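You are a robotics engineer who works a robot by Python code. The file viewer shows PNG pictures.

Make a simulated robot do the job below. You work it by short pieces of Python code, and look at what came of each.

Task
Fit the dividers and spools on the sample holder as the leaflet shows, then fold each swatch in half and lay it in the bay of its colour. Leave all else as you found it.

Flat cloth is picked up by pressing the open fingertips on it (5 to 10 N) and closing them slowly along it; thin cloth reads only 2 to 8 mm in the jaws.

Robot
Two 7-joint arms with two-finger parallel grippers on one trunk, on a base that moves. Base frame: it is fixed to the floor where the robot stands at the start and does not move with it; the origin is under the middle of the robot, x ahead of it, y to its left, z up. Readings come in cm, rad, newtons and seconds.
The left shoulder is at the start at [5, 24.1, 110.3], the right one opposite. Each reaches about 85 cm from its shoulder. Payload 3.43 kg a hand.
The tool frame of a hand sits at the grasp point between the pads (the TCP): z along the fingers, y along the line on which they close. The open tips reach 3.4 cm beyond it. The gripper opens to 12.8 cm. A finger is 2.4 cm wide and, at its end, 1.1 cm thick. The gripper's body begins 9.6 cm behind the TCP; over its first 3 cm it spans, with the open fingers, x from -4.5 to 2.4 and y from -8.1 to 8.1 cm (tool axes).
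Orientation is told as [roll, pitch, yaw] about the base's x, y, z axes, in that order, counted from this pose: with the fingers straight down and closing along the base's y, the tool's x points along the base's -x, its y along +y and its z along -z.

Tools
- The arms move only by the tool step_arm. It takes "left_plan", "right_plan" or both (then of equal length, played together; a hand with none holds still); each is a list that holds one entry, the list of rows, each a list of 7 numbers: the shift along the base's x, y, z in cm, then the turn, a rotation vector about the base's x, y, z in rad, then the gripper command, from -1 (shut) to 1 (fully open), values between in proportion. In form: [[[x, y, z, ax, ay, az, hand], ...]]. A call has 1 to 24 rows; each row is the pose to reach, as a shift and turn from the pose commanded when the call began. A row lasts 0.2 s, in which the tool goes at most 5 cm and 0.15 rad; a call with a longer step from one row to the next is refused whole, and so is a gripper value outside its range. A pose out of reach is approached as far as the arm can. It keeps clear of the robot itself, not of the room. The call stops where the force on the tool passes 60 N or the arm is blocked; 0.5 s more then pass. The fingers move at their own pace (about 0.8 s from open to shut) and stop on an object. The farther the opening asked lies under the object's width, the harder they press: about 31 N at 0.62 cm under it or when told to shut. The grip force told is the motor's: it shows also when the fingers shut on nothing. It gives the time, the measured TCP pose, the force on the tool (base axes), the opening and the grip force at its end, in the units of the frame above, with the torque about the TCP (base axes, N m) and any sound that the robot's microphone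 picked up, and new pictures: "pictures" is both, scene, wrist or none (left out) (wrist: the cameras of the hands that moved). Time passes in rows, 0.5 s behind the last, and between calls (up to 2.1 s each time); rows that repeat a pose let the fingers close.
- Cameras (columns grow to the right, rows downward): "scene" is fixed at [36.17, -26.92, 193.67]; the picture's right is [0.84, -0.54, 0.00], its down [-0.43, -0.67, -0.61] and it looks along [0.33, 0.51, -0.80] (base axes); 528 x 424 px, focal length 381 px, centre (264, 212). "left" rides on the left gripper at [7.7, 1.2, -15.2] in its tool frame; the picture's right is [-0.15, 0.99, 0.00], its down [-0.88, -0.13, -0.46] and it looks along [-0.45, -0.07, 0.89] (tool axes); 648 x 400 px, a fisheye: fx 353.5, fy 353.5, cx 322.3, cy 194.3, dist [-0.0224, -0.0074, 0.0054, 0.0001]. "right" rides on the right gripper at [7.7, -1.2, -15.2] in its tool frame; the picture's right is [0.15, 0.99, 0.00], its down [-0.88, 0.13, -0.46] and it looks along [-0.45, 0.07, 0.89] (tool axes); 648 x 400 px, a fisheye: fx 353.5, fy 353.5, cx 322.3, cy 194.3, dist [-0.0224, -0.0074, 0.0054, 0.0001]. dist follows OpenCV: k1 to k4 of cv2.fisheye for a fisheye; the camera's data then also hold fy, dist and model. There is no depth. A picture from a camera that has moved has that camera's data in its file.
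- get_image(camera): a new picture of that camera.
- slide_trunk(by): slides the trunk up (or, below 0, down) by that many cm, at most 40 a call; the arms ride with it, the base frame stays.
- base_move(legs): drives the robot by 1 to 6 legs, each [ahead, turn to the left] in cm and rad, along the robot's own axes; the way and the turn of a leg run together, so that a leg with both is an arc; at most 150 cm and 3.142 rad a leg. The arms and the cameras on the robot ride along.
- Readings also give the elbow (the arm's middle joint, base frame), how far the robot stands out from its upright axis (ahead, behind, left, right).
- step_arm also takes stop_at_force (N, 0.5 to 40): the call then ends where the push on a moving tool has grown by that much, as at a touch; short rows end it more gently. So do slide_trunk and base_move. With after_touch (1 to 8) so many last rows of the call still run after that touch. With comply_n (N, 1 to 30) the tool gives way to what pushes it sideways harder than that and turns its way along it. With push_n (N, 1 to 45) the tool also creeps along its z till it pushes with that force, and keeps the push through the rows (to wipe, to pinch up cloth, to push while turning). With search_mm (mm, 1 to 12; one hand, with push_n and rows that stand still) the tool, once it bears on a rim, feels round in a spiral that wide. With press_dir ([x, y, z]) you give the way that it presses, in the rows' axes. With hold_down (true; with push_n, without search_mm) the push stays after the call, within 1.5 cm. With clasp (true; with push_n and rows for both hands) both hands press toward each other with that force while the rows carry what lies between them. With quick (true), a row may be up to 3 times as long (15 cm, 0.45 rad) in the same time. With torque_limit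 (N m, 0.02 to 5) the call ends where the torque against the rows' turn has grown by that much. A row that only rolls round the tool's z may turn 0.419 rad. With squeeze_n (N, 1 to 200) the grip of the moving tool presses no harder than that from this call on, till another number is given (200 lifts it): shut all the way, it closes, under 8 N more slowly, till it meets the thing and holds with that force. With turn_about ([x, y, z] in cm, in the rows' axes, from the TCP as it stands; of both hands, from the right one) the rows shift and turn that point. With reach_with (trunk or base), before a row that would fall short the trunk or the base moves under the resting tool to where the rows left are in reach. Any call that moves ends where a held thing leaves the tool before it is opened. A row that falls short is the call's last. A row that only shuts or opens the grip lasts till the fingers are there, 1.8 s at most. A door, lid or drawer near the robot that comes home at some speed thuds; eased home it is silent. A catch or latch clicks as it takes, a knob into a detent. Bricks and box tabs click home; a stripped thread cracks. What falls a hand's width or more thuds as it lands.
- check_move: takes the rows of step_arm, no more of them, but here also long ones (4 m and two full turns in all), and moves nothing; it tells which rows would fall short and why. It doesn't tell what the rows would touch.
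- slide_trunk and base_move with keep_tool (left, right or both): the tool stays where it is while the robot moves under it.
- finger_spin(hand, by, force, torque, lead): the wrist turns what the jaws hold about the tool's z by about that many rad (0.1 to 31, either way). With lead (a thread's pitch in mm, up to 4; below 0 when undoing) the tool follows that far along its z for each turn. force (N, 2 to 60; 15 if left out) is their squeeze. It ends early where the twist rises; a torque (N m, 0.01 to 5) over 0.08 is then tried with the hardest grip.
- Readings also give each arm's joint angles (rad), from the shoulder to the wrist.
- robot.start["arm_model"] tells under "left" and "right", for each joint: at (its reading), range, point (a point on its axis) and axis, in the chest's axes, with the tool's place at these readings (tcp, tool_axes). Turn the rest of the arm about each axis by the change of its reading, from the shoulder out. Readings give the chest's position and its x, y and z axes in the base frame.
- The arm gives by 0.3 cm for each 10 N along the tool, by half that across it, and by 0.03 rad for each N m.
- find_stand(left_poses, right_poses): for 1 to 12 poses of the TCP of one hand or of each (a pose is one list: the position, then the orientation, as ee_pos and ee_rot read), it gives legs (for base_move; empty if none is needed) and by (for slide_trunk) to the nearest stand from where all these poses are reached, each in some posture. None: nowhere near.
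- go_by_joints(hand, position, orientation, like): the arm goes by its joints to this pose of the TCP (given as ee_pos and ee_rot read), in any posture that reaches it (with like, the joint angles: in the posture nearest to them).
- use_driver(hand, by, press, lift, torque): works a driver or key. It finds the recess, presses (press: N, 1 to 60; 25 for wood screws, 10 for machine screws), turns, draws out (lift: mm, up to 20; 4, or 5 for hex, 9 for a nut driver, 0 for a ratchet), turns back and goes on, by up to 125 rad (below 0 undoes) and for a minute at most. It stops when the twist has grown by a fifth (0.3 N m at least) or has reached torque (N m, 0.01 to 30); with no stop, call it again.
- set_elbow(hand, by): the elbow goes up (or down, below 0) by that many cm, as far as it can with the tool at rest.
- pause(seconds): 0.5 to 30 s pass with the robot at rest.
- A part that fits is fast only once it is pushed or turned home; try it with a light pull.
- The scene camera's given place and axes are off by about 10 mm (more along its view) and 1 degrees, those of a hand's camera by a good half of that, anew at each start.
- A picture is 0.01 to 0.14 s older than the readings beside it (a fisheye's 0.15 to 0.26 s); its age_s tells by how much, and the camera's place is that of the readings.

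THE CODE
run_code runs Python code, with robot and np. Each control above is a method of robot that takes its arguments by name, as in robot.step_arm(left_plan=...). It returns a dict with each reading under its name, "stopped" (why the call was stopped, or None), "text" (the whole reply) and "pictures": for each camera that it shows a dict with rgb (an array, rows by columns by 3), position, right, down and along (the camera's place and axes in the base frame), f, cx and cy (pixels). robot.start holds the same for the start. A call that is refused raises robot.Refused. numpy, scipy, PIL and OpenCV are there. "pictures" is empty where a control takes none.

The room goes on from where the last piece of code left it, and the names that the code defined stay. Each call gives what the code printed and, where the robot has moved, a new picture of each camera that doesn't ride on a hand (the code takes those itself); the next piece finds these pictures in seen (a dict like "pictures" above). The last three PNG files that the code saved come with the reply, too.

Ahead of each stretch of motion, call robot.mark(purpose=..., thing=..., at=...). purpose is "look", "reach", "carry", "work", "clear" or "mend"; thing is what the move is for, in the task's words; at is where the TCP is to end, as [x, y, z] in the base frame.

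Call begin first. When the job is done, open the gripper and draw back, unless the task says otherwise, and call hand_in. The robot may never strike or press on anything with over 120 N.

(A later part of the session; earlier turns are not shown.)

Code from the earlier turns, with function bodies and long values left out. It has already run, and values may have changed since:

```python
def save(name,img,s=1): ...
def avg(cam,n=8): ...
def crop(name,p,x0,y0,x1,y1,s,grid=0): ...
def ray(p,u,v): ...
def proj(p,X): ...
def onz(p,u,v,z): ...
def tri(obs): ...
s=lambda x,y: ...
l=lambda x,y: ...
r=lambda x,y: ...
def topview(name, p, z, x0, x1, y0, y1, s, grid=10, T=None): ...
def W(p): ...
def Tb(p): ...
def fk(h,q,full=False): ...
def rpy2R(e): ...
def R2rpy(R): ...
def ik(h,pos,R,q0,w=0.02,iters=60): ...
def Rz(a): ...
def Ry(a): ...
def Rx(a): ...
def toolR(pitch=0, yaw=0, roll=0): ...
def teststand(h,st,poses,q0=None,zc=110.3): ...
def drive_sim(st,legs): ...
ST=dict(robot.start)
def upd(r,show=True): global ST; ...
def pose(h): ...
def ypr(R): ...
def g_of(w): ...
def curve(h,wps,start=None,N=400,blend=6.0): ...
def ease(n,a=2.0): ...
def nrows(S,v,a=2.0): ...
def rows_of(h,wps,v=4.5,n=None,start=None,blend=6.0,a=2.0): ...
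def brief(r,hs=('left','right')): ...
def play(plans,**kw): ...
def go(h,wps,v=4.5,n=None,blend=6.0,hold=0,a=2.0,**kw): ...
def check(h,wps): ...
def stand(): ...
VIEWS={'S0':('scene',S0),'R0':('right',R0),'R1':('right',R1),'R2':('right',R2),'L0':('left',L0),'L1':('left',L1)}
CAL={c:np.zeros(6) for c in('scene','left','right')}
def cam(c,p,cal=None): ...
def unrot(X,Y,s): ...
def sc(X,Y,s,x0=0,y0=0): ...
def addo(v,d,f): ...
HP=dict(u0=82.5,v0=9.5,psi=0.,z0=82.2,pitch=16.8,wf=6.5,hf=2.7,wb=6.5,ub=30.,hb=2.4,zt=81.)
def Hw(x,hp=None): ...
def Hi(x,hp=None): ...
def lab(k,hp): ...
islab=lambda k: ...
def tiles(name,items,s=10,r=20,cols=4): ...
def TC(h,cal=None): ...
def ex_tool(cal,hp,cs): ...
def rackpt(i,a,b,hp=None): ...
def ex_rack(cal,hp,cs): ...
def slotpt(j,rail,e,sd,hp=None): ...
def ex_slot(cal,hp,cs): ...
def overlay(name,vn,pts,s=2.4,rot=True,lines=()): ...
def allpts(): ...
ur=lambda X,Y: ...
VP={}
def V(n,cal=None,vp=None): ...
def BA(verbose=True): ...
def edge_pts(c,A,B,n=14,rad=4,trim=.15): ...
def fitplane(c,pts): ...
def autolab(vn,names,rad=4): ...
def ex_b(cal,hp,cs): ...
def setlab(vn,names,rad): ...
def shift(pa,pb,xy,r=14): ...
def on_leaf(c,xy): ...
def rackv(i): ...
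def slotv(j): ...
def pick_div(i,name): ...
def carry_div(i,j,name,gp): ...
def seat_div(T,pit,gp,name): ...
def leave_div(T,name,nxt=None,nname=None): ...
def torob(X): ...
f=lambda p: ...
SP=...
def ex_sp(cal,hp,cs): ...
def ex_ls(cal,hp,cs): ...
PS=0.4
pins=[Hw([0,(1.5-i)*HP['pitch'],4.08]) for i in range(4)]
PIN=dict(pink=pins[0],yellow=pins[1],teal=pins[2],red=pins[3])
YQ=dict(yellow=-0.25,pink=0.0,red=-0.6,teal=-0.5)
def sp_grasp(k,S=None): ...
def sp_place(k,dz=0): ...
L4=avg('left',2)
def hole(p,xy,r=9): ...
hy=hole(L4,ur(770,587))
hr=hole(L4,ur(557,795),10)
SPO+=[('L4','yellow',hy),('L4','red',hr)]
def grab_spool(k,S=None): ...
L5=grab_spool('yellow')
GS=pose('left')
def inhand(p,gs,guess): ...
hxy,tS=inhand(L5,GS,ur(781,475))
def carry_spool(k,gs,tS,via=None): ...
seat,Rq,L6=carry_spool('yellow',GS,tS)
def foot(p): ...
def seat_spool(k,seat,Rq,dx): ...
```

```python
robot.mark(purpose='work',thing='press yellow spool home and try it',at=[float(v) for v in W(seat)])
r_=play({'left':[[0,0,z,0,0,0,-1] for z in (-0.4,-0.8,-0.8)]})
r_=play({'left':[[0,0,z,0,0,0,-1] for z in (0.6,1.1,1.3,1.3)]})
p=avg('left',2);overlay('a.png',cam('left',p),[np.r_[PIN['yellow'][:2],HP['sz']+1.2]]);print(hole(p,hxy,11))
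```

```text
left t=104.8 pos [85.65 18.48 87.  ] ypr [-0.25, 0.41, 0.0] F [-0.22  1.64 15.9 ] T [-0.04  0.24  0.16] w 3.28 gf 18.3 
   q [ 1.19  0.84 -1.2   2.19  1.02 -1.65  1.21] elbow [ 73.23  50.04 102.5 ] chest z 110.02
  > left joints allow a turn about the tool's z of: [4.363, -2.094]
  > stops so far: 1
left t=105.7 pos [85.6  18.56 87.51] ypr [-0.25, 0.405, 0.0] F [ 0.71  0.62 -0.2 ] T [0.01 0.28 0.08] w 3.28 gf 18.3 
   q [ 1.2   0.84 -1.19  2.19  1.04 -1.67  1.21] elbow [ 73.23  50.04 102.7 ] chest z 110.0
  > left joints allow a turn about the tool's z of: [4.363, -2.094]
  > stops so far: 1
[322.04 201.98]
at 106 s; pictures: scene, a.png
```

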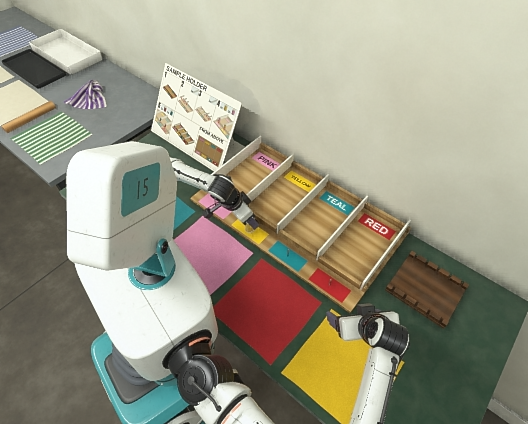

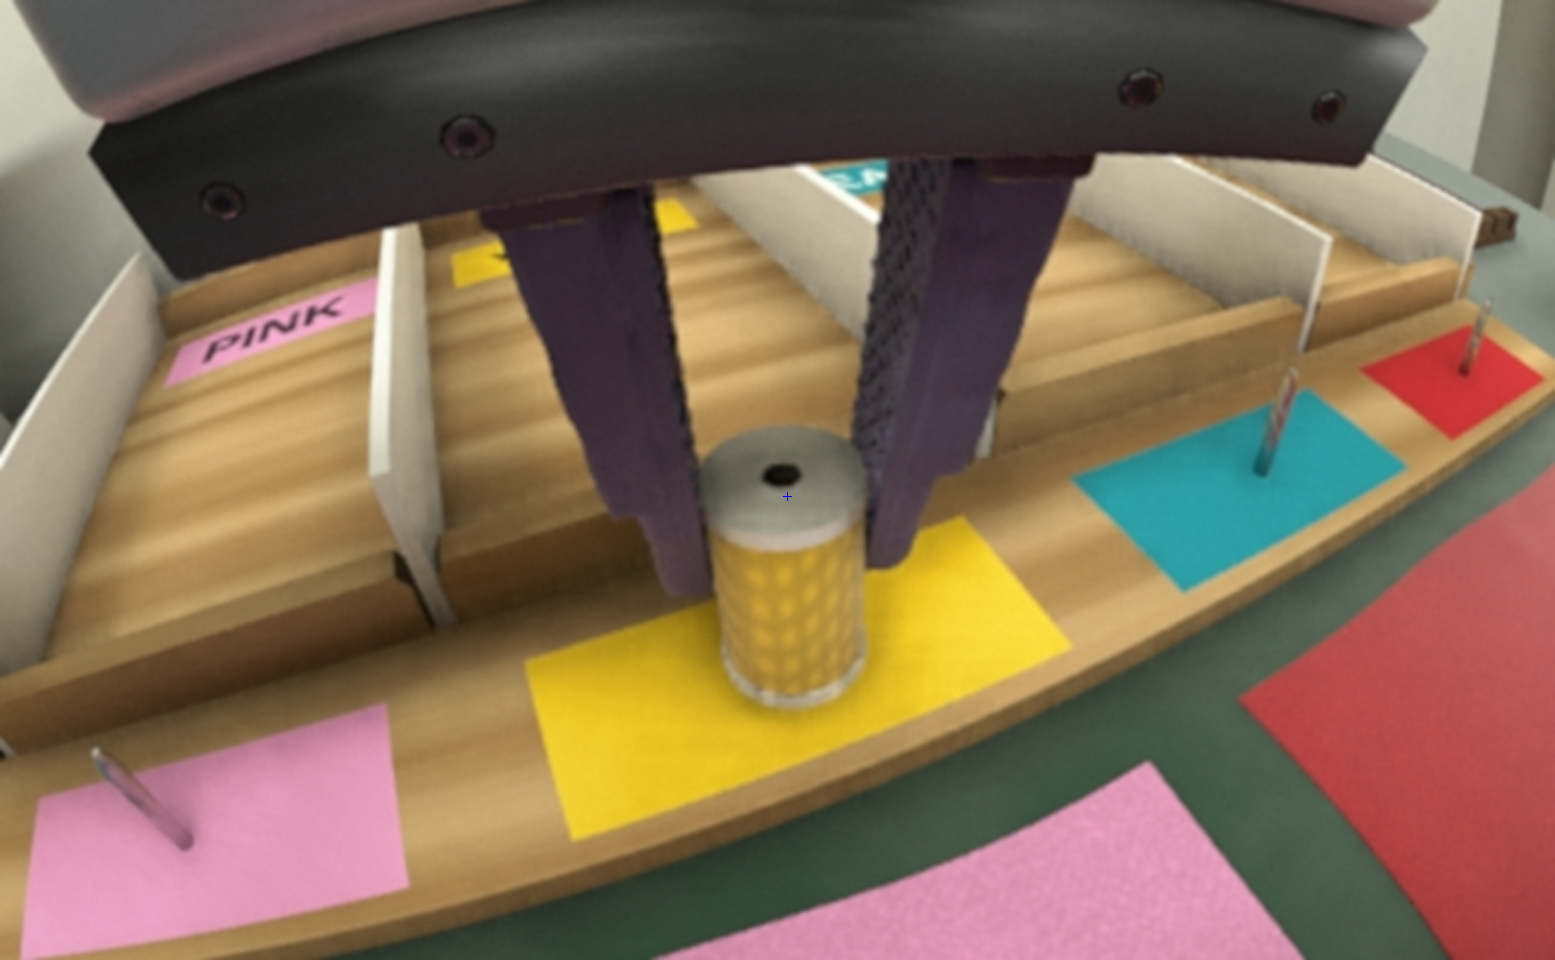

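```python
def leave_spool(k,nxt,via,dz=0):
    p,Rr=pose('left')
    robot.mark(purpose='clear',thing=k+' spool',at=[float(v) for v in W(p+[0,0,8])])
    play({'left':([[0,0,dz,0,0,0,-1]] if dz else [])+[[0,0,dz,0,0,0,g_of(5.4)]]})
    if nxt is None: return
    p,Rr=pose('left'); g,Rg=sp_grasp(nxt)
    robot.mark(purpose='reach',thing=nxt+' spool',at=[float(v) for v in W(g)])
    wps=[(p-8.5*Rr[:,2]*[0.5,0.5,1],Rr,None)]+via+[(g-6.5*Rg[:,2],Rg,None)]
    check('left',wps)
    rw=rows_of('left',wps,v=4.7,blend=[3]+[15]*len(via)); rw+=[rw[-1]]*(len(rw)<24)
    play({'left':rw}); p=avg('left',2); c=cam('left',p)
    xy=hole(p,proj(c,SP[nxt]),10); X=onz(c,*xy,HP['sz']); print('spool',X,SP[nxt]); overlay('b.png',c,[SP[nxt]])
    return X
X=leave_spool('yellow','pink',[([84,48,94.5],toolR(PS,0.2),None)],-0.5)
```

```text
left t=106.4 pos [85.61 18.55 87.01] ypr [-0.25, 0.403, 0.0] F [1.34 0.95 0.3 ] T [-0.18  0.33  0.12] w 5.37 gf 0.1 
   q [ 1.19  0.84 -1.19  2.19  1.03 -1.66  1.21] elbow [ 73.13  50.07 102.5 ] chest z 110.01
  > left joints allow a turn about the tool's z of: [4.363, -2.094]
  > stops so far: 1
every row is in reach
left t=110.0 pos [69.43 67.8  91.75] ypr [0.498, 0.396, -0.004] F [-0.21 -0.67  0.4 ] T [ 0.07 -0.03  0.02] w 5.37 gf 0.1 
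   q [ 1.3   2.45 -1.39  2.13  1.57 -1.1   0.48] elbow [ 31.76  59.46 116.5 ] chest z 110.05
  > left joints allow a turn about the tool's z of: [3.491, -2.443]
  > stops so far: 1
spool [71.82 69.2  85.37] [71.83 69.15 85.37]
at 110 s; pictures: scene, b.png
```

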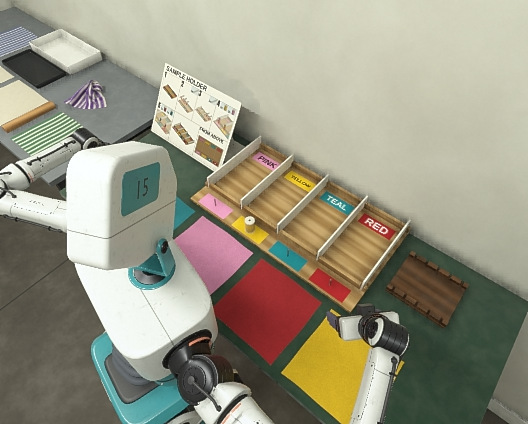

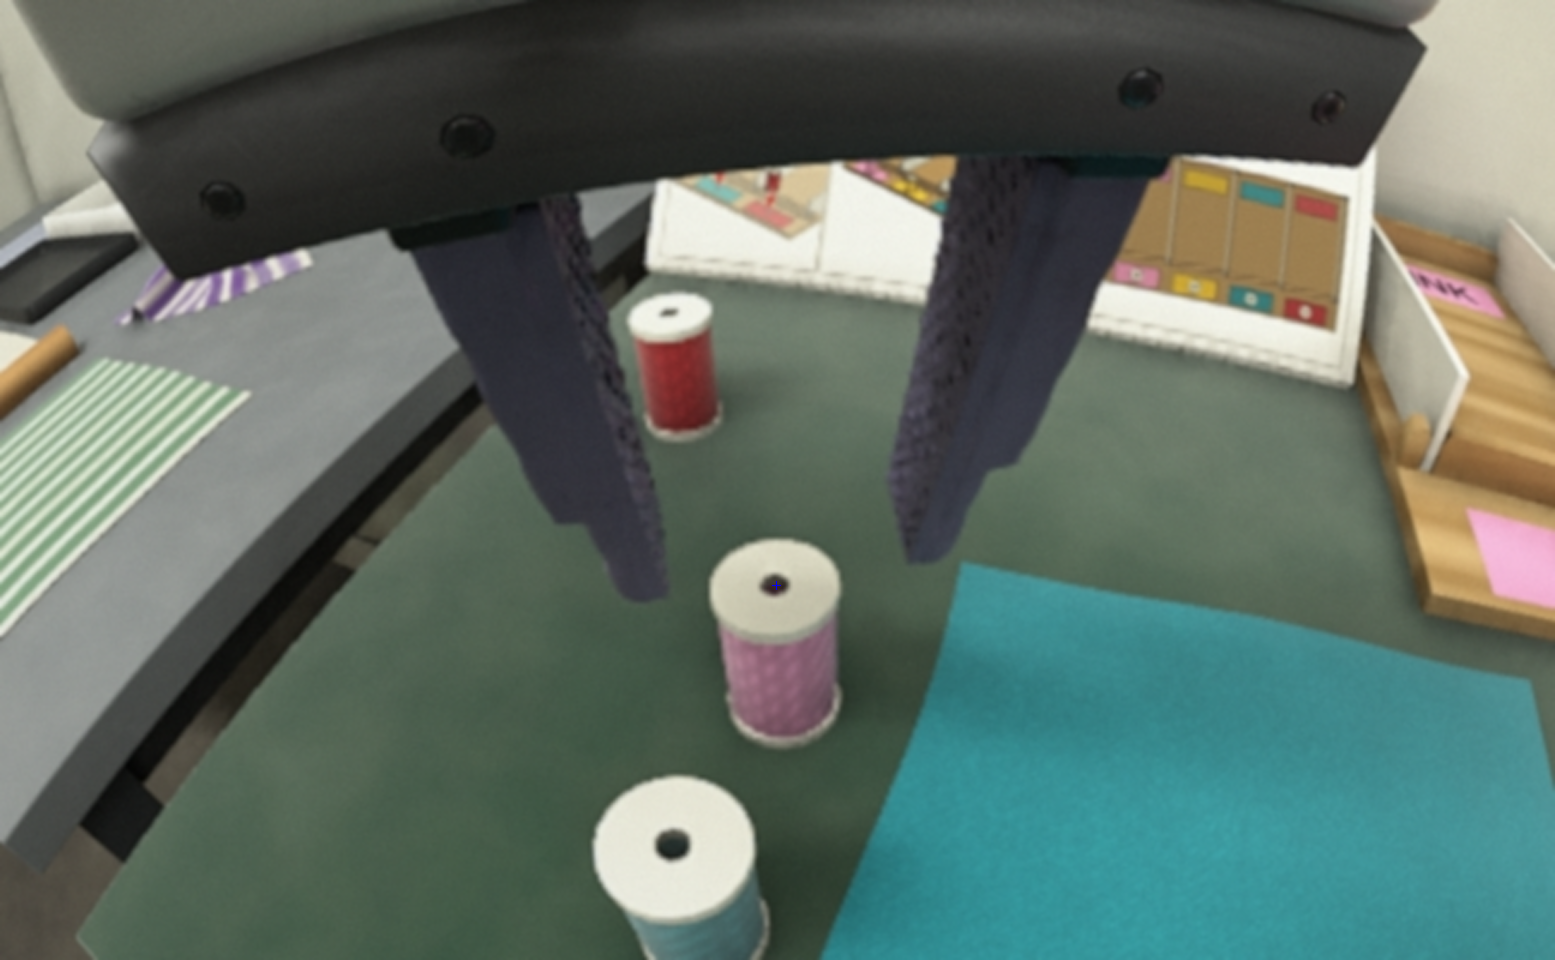

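```python
def carry_spool(k,gs,tS,via=None,lift=9):
    pit=ypr(gs[1])[1]; Rq=toolR(pit,YQ[k])
    top=np.r_[PIN[k][:2],HP['sz']+1.2]; seat=top-Rq@(tS*[1,0.5,1]); hov=seat+[0,0,4.9]
    robot.mark(purpose='carry',thing=k+' spool to the '+k+' pin',at=[float(v) for v in W(seat)])
    wps=[(gs[0]+[0,0,lift],gs[1],None)]+(via or [])+[(hov+[0,0,3],Rq,None),(hov,Rq,None)]
    rw=rows_of('left',wps,v=4.7,blend=[3]+[15]*len(via or [])+[3]); print(len(rw)); rw+=[rw[-1]]*(len(rw)<24)
    txt=robot.check_move(left_plan=[rw[:24]])['text']; print(txt)
    if 'every row' not in txt or len(rw)>24: return None,None,None
    r=play({'left':rw}); p=avg('left',2)
    overlay('a.png',cam('left',p),[PIN[k],PIN[k]-[0,0,4.08]]+[lab('f'+str(i)+a+b,HP) for i in range(4) for a in'NF' for b in 'LR'])
    return seat,Rq,p
Lg=grab_spool('pink',X); GS=pose('left'); hxy,tS=inhand(Lg,GS,ur(781,475))
assert 3<ST['left_gripper_width']<3.7
seat,Rq,Lh=carry_spool('pink',GS,tS)
print(foot(Lg),foot(Lh))
```

```text
left t=112.8 pos [71.62 69.07 85.81] ypr [0.502, 0.401, 0.007] F [ 1.04 -0.01 -0.8 ] T [0.12 0.1  0.14] w 3.41 gf 18.0 
   q [ 1.31  2.33 -1.58  2.07  1.41 -0.96  0.56] elbow [ 34.75  61.36 115.1 ] chest z 110.09
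  > left joints allow a turn about the tool's z of: [3.491, -2.443]
  > stops so far: 1
hole px [322.6  204.64] top in tool [-0.22 -0.05  0.57] axis in tool [-0.39  0.01 -0.92]
12
every row is in reach
left t=115.8 pos [85.25 35.49 91.86] ypr [-0.003, 0.401, -0.002] F [ 0.85  1.73 -1.  ] T [-0.19  0.19  0.  ] w 3.41 gf 17.7 
   q [ 1.08  1.38 -0.9   2.3   1.27 -1.58  1.09] elbow [ 61.76  61.35 107.6 ] chest z 110.05
  > left joints allow a turn about the tool's z of: [4.014, -1.92]
  > stops so far: 1
110.76283048211508 107.82532347504622
at 116 s; pictures: scene, a.png
```

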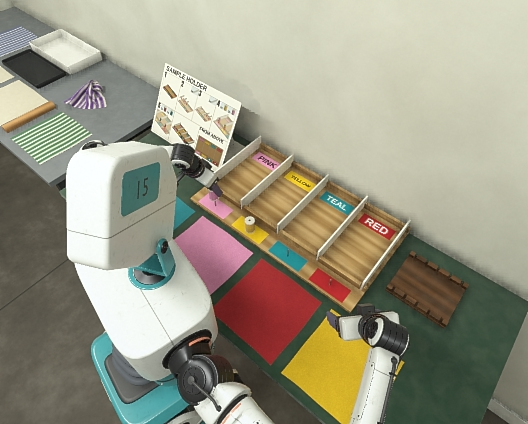

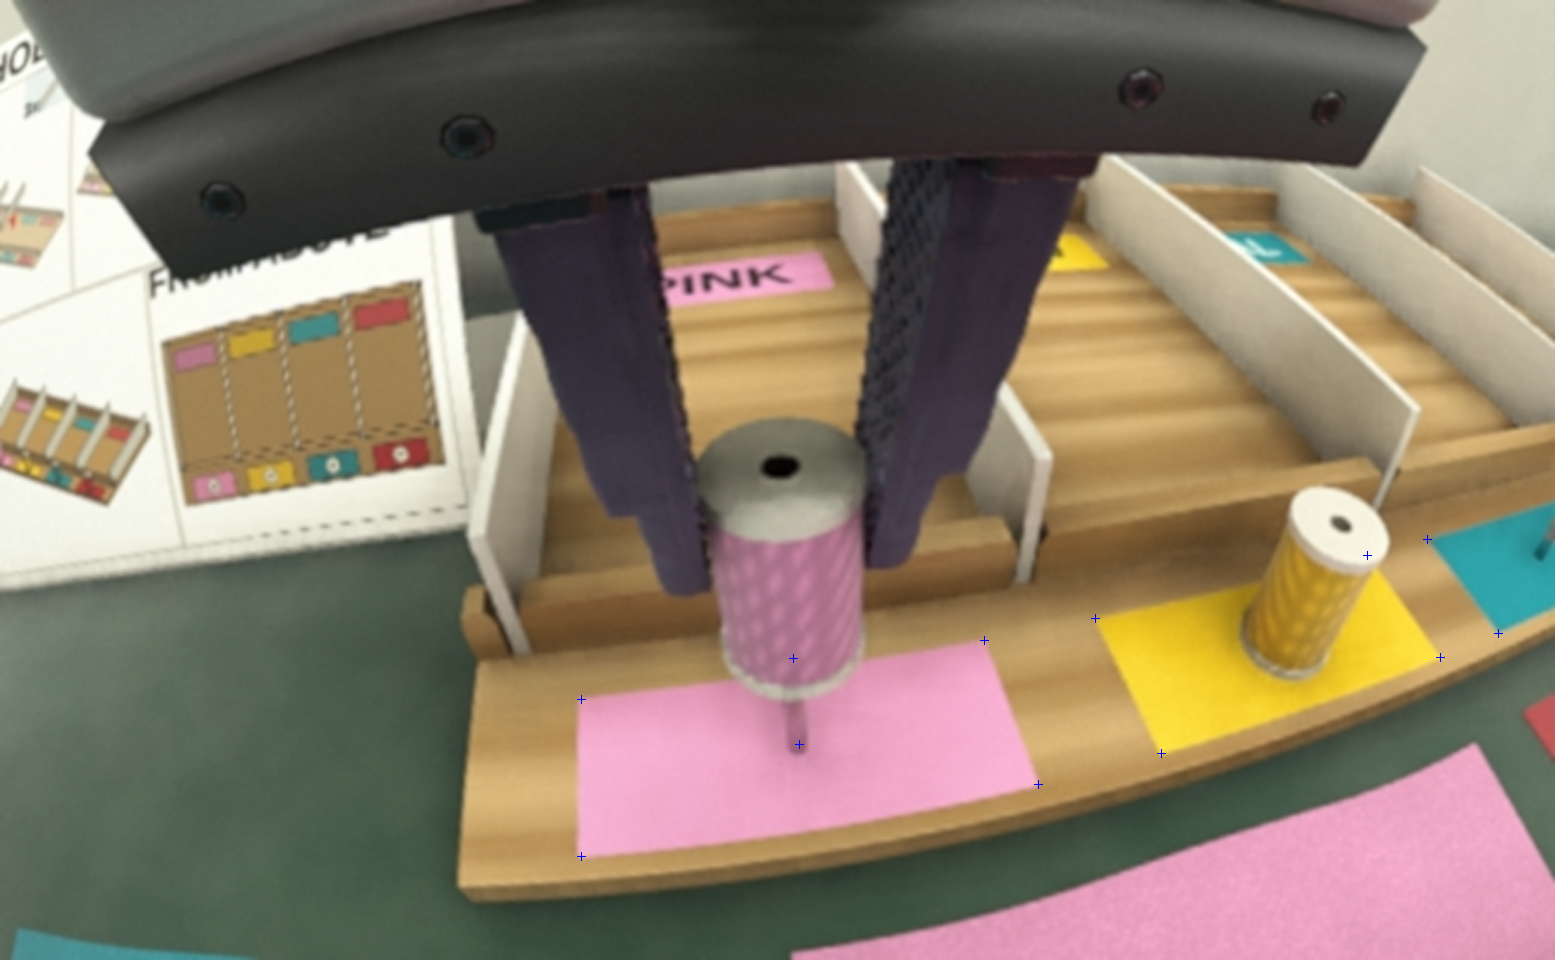

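```python
ok=seat_spool('pink',seat,Rq,0.03)
import shutil; shutil.copy('b.png','c.png')
if ok: X=leave_spool('pink','red',[])
```

```text
STOPPED: stopped in row 12 (left hand): the force on the tool changed by as much as was asked; the commanded pose now lies on the row's line, as far along as the tool got
left t=118.8 pos [85.32 35.46 86.89] ypr [0.004, 0.403, -0.0] F [2.13 3.84 0.4 ] T [-0.42  0.2  -0.15] w 3.39 gf 18.1 
   q [ 0.96  1.39 -0.97  2.31  1.13 -1.46  1.14] elbow [ 61.29  61.49 106.8 ] chest z 110.04
  > left joints allow a turn about the tool's z of: [4.014, -1.92]
  > stops so far: 1
  > stopped in row 12 (left hand): the force on the tool changed by as much as was asked; the commanded pose now lies on the row's line, as far along as the tool got
seat 86.89 87.00969425450937
left t=119.5 pos [85.3  35.44 86.88] ypr [0.004, 0.402, 0.0] F [ 1.54  3.29 -0.4 ] T [-0.45  0.21 -0.14] w 5.39 gf 0.2 
   q [ 0.96  1.39 -0.97  2.31  1.12 -1.46  1.14] elbow [ 61.29  61.49 106.8 ] chest z 110.05
  > left_mean force: [0.63, 3.8, -0.07]
  > right_mean force: [0.81, -0.34, -0.83]
  > left joints allow a turn about the tool's z of: [4.014, -1.92]
  > stops so far: 1
every row is in reach
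left t=122.3 pos [82.7  77.44 91.77] ypr [0.598, 0.395, -0.002] F [ 2.29 -0.4  -0.5 ] T [0.29 0.42 0.18] w 5.39 gf 0.1 
   q [ 1.05  1.97 -1.19  1.49  1.61 -1.12  0.43] elbow [ 46.3   64.16 115.7 ] chest z 109.97
  > left joints allow a turn about the tool's z of: [3.316, -2.443]
  > stops so far: 1
spool [84.97 79.17 85.37] [85.06 78.99 85.37]
at 122 s; pictures: scene, c.png, b.png
```

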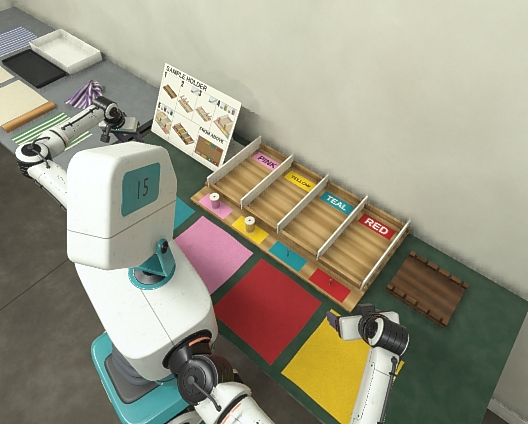

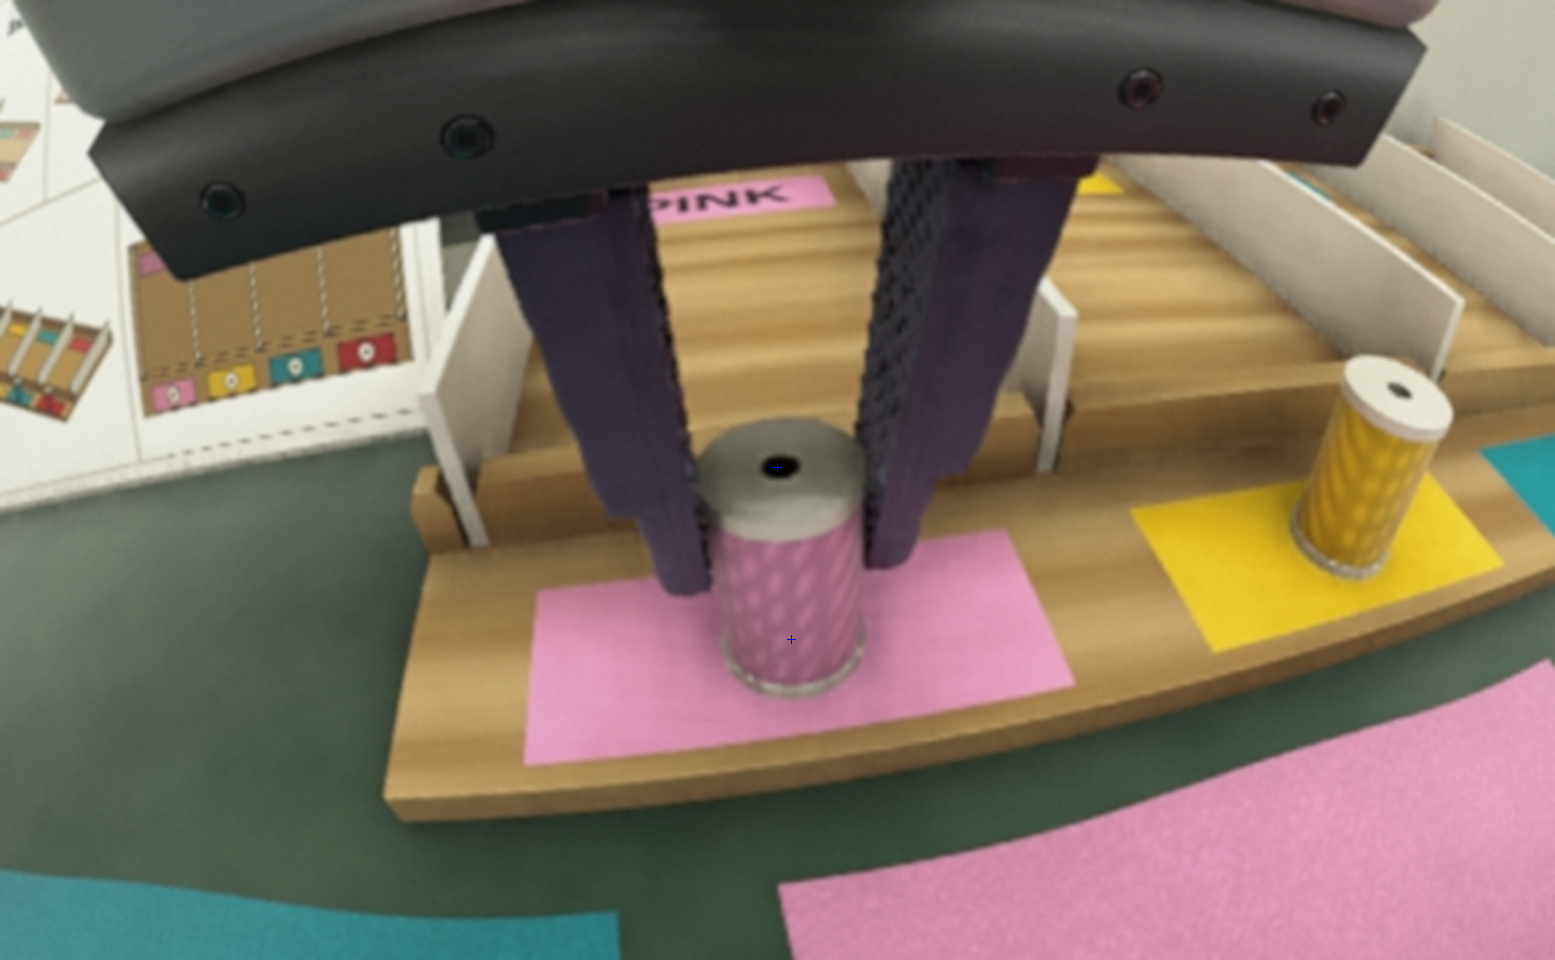

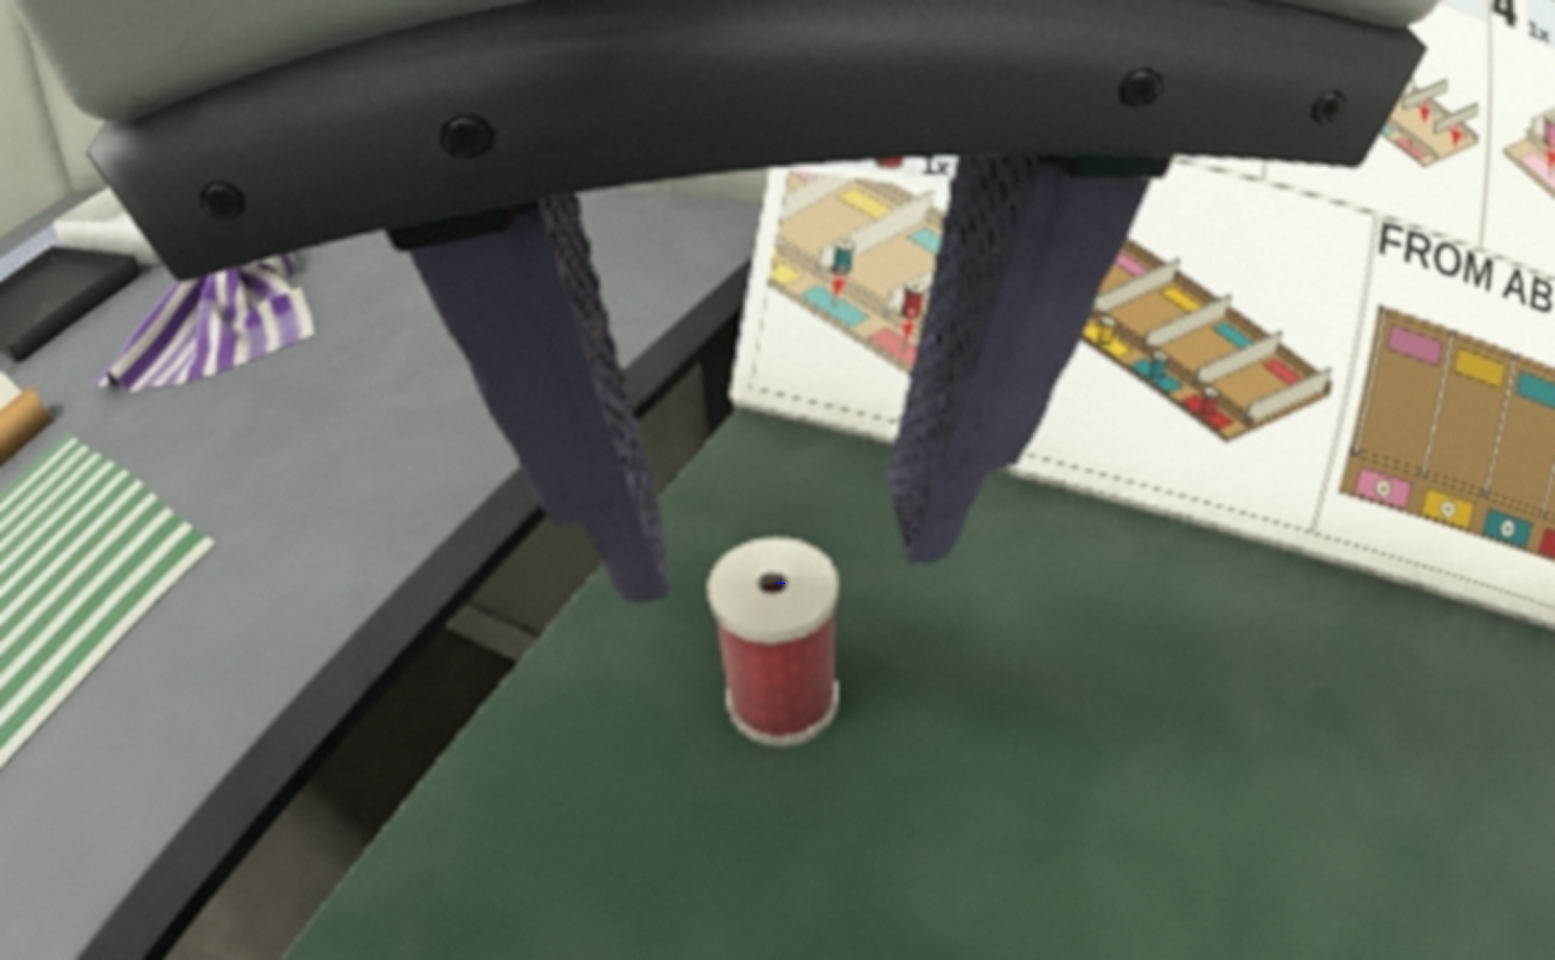

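```python
def carry_spool(k,gs,tS,via=None,lift=9):
    pit=ypr(gs[1])[1]; Rq=toolR(pit,YQ[k])
    top=np.r_[PIN[k][:2],HP['sz']+1.2]; seat=top-Rq@(tS*[1,0.5,1]); hov=seat+[0,0,4.9]
    robot.mark(purpose='carry',thing=k+' spool to the '+k+' pin',at=[float(v) for v in W(seat)])
    wps=[(gs[0]+[0,0,lift],gs[1],None)]+(via or [])+[(hov+[0,0,3],Rq,None),(hov,Rq,None)]
    rw=rows_of('left',wps,v=4.9,blend=[4]+[15]*len(via or [])+[3]); print(len(rw)); rw+=[rw[-1]]*(len(rw)<24)
    txt=robot.check_move(left_plan=[rw[:24]])['text']; print(txt)
    if 'every row' not in txt or len(rw)>24: return None,None,None
    r=play({'left':rw}); p=avg('left',2)
    overlay('a.png',cam('left',p),[PIN[k],PIN[k]-[0,0,4.08]]+[lab('f'+str(i)+a+b,HP) for i in range(4) for a in'NF' for b in 'LR'])
    return seat,Rq,p
Lg=grab_spool('red',(X+SP['red'])/2); GS=pose('left'); hxy,tS=inhand(Lg,GS,ur(781,475))
assert 3<ST['left_gripper_width']<3.7
seat,Rq,Lh=carry_spool('red',GS,tS)
if Lh is not None:
    print(foot(Lg),foot(Lh),hole(Lh,hxy,11))
    Rr_=avg('right',2);overlay('b.png',cam('right',Rr_),pins)
```

```text
left t=124.9 pos [84.83 78.97 85.81] ypr [0.598, 0.403, 0.0] F [0.12 2.06 1.  ] T [-0.39  0.09  0.07] w 3.28 gf 17.8 
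   q [ 1.02  1.86 -1.31  1.38  1.61 -0.96  0.41] elbow [ 49.33  64.47 114.1 ] chest z 109.97
  > left joints allow a turn about the tool's z of: [3.316, -2.443]
  > stops so far: 1
hole px [321.68 201.15] top in tool [ 0.04 -0.05  0.46] axis in tool [-0.39  0.   -0.92]
23
every row is in reach
left t=130.0 pos [ 85.55 -15.53  91.96] ypr [-0.6, 0.405, -0.0] F [ 1.91  1.08 -2.4 ] T [-0.14  0.24  0.  ] w 3.28 gf 18.1 
   q [ 1.52 -0.19 -1.36  1.15  1.1  -1.51  0.93] elbow [ 75.29  19.24 108.5 ] chest z 109.76
  > left joints allow a turn about the tool's z of: [4.014, -2.094]
  > stops so far: 1
107.35826771653544 103.97383230163196 [321.74 201.19]
at 130 s; pictures: scene, a.png, b.png
```

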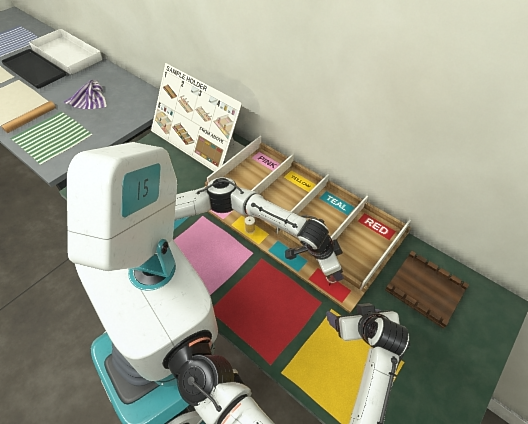

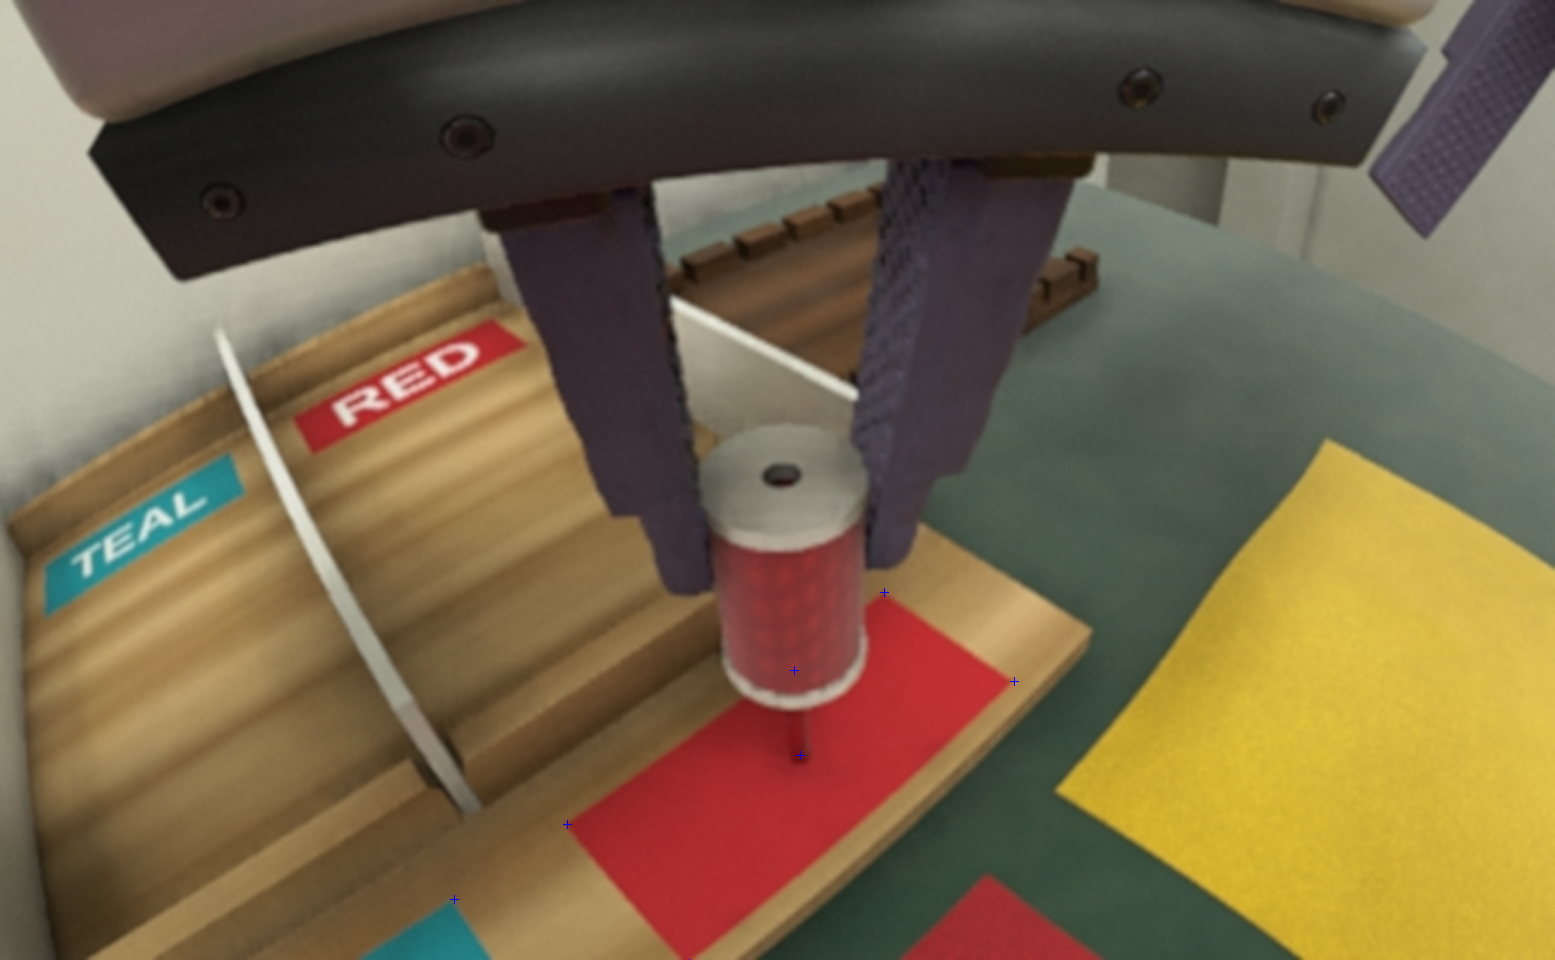

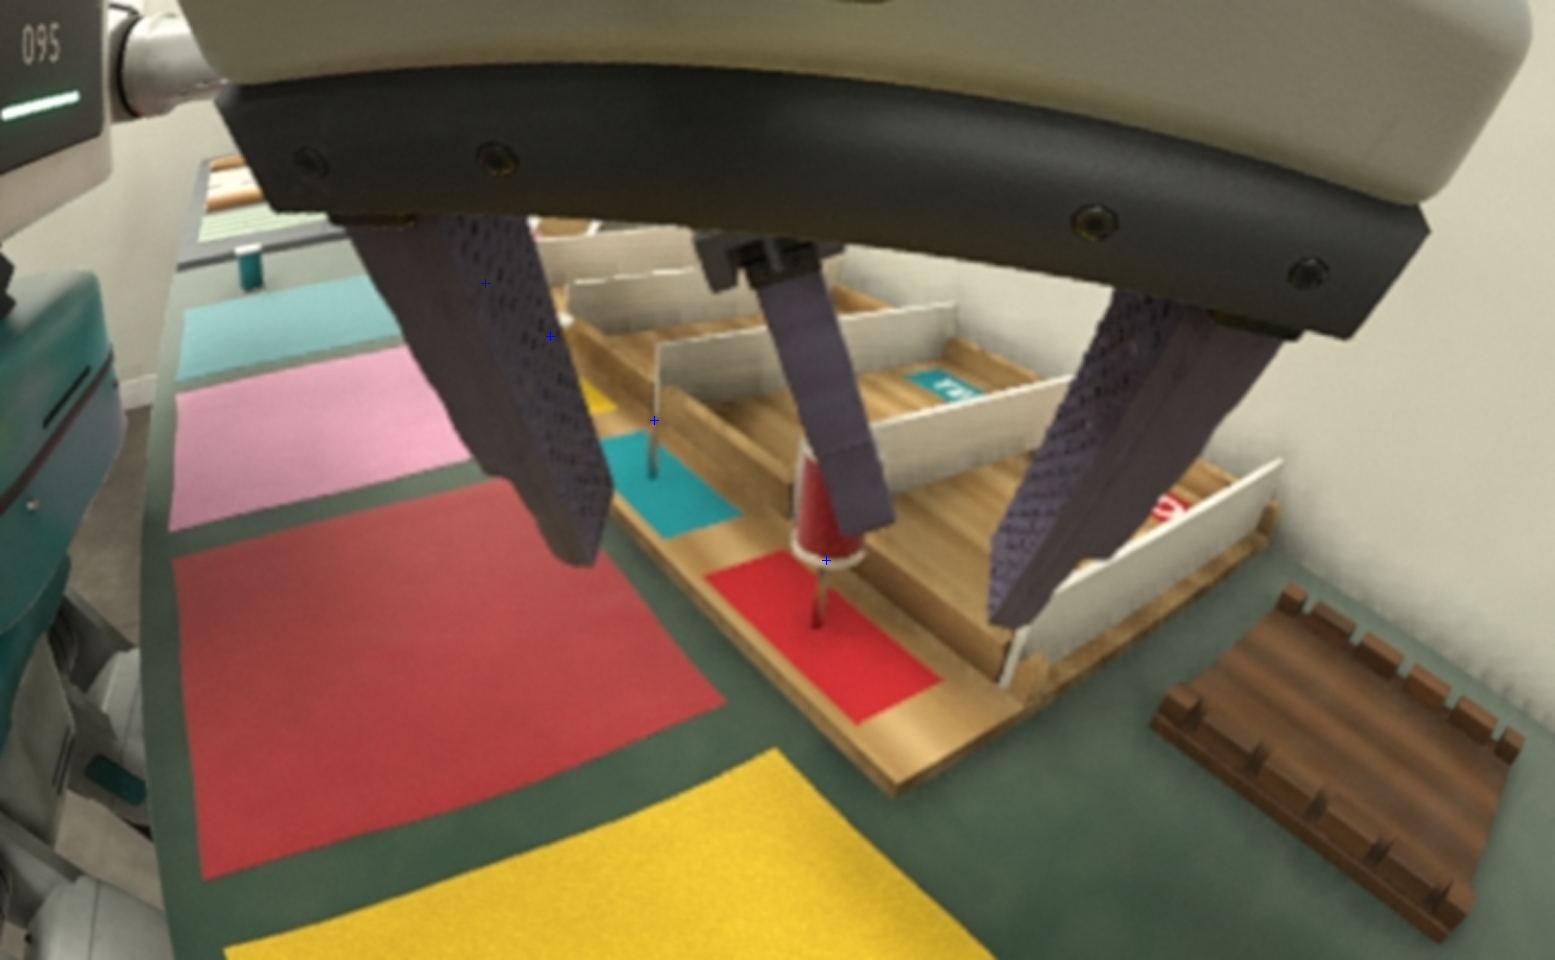

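```python
def leave_spool(k,nxt,via,dz=0):
    p,Rr=pose('left')
    robot.mark(purpose='clear',thing=k+' spool',at=[float(v) for v in W(p+[0,0,8])])
    play({'left':[[0,0,dz,0,0,0,g_of(5.4)]]})
    if nxt is None: return
    p,Rr=pose('left'); g,Rg=sp_grasp(nxt)
    robot.mark(purpose='reach',thing=nxt+' spool',at=[float(v) for v in W(g)])
    wps=[(p-8.5*Rr[:,2]*[0.5,0.5,1],Rr,None)]+via+[(g-6.5*Rg[:,2],Rg,None)]
    rw=rows_of('left',wps,v=4.8,blend=[3]+[15]*len(via)); rw+=[rw[-1]]*(len(rw)<24)
    txt=robot.check_move(left_plan=[rw[:24]])['text']; print(txt,len(rw))
    if 'every row' not in txt or len(rw)>24: return None
    play({'left':rw}); p=avg('left',2); c=cam('left',p)
    xy=hole(p,proj(c,SP[nxt]),10); X=onz(c,*xy,HP['sz']); print('spool',X,SP[nxt]); overlay('b.png',c,[SP[nxt]])
    return X
ok=seat_spool('red',seat,Rq,0.0); shutil.copy('b.png','c.png')
if ok: X=leave_spool('red','teal',[([84,44,94.5],toolR(PS,0.1),None)])
```

```text
STOPPED: stopped in row 13 (left hand): the force on the tool changed by as much as was asked; the commanded pose now lies on the row's line, as far along as the tool got
left t=133.2 pos [ 85.62 -15.51  86.98] ypr [-0.598, 0.405, -0.0] F [-0.1   0.35  0.2 ] T [-0.   -0.01  0.2 ] w 3.28 gf 17.6 
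   q [ 1.43 -0.18 -1.42  1.16  1.05 -1.43  0.95] elbow [ 75.28  19.56 106.1 ] chest z 110.02
  > left joints allow a turn about the tool's z of: [4.014, -2.269]
  > stops so far: 1
  > stopped in row 13 (left hand): the force on the tool changed by as much as was asked; the commanded pose now lies on the row's line, as far along as the tool got
seat 86.98 87.01
left t=133.9 pos [ 85.62 -15.51  86.98] ypr [-0.598, 0.405, -0.0] F [-0.01  0.63 -0.4 ] T [-0.03 -0.01  0.2 ] w 5.37 gf 0.1 
   q [ 1.43 -0.18 -1.42  1.16  1.05 -1.43  0.95] elbow [ 75.28  19.56 106.1 ] chest z 110.03
  > left_mean force: [-0.03, 0.44, -0.24]
  > right_mean force: [-0.22, -0.24, -0.48]
  > left joints allow a turn about the tool's z of: [4.014, -2.269]
  > stops so far: 1
left hand would fall short: row 21, 22, 23 (row 21: joint 2, 6 at its end (1 is at the shoulder); short by 1.0 cm and 0.017 rad; another posture of the arm reaches the last pose; with reach_with the robot looks for a place from which the rows are in reach) 23
at 134 s; pictures: scene, b.png, c.png
```

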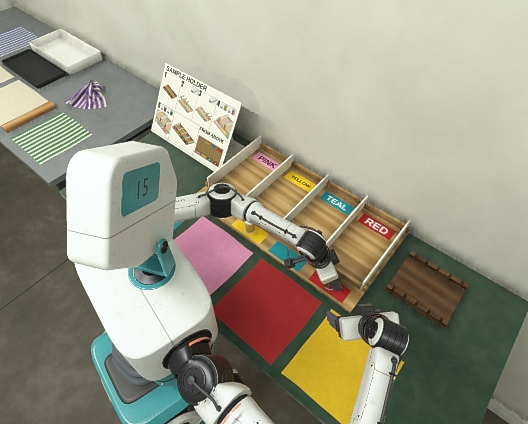

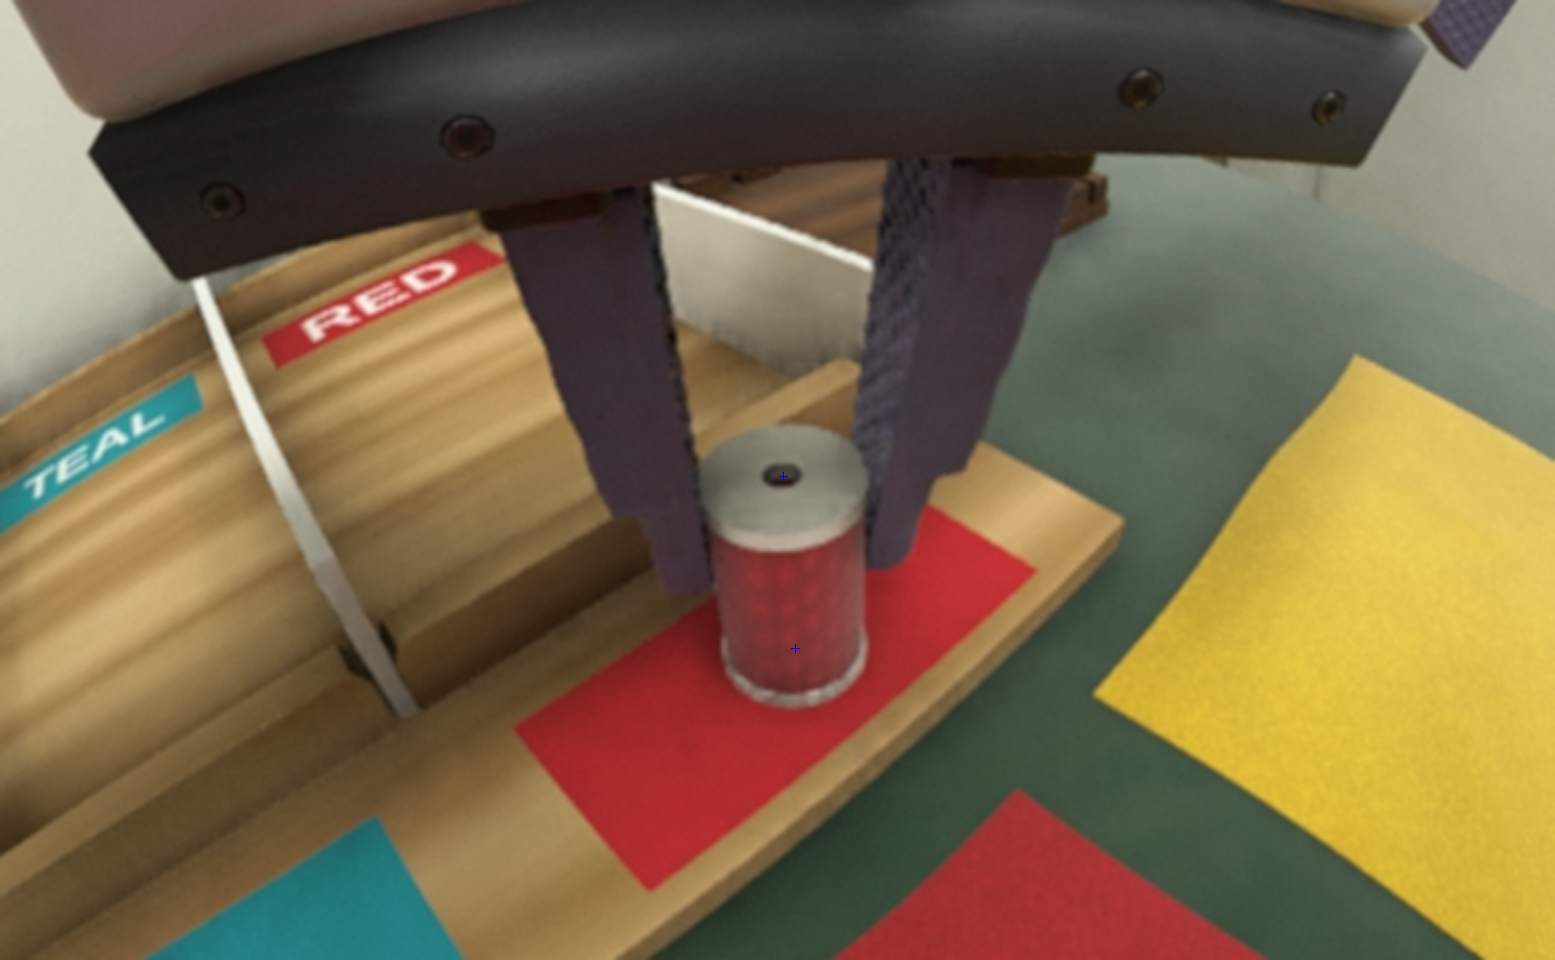

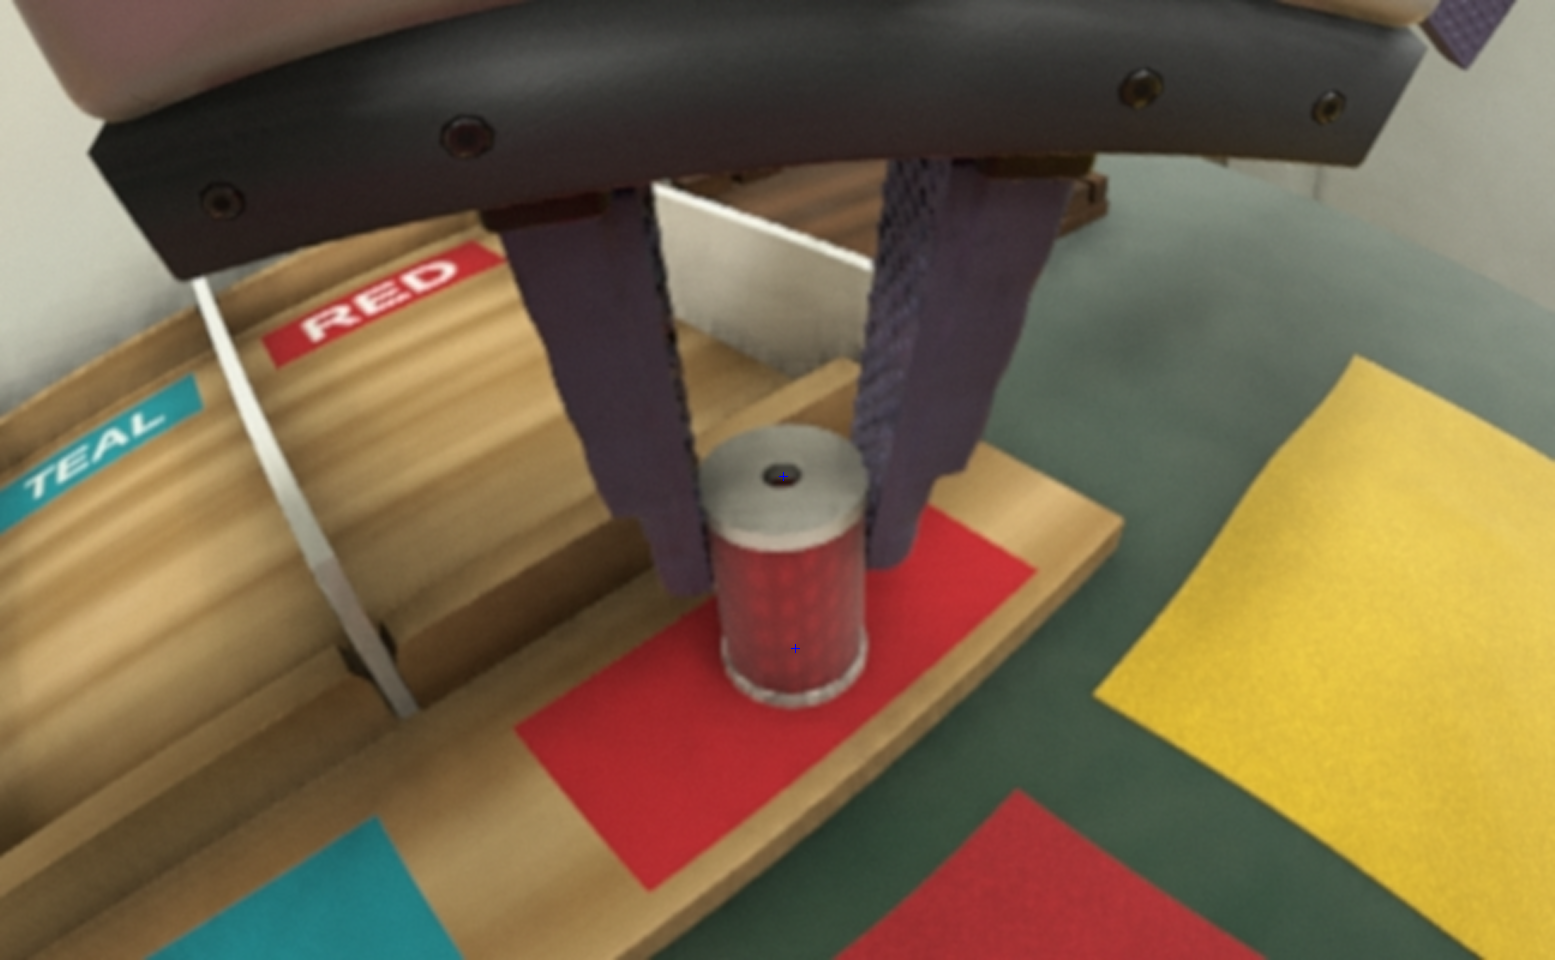

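```python
p,Rr=pose('left')
for yw,ps in ((0.0,0.4),(-0.2,0.4),(0.2,0.4),(0.3,0.25)):
    Rg=toolR(ps,yw); g=SP['teal']+[0,0,-.15]-0.6*Rg[:,2]
    print(yw,ps); check('left',[(p+[-1.4,0.9,7.8],Rr),([84,44,94.5],toolR(ps,-0.1)),(g-6.5*Rg[:,2],Rg),(g,Rg),(g+[0,0,9],Rg),([82,44,94.5],toolR(ps,-0.2)),([85.6,1.4,95],toolR(ps,-0.5)),([85.6,1.4,87],toolR(ps,-0.5))])
```

```text
0.0 0.4
left hand would fall short: row 3, 4 (row 3: joint 2, 6 at its end (1 is at the shoulder); short by 0.8 cm and 0.0 rad; another posture of the arm reaches the last pose; with reach_with the robot looks for a place from which the rows are in reach)
-0.2 0.4
left hand would fall short: row 4 (row 4: joint 2, 6 at its end (1 is at the shoulder); short by 3.4 cm and 0.0 rad; another posture of the arm reaches the last pose; with reach_with the robot looks for a place from which the rows are in reach)
0.2 0.4
left hand would fall short: row 3, 4 (row 3: joint 2, 6 at its end (1 is at the shoulder); short by 2.4 cm and 0.017 rad; another posture of the arm reaches the last pose; with reach_with the robot looks for a place from which the rows are in reach)
0.3 0.25
every row is in reach
at 134 s; pictures: scene
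```

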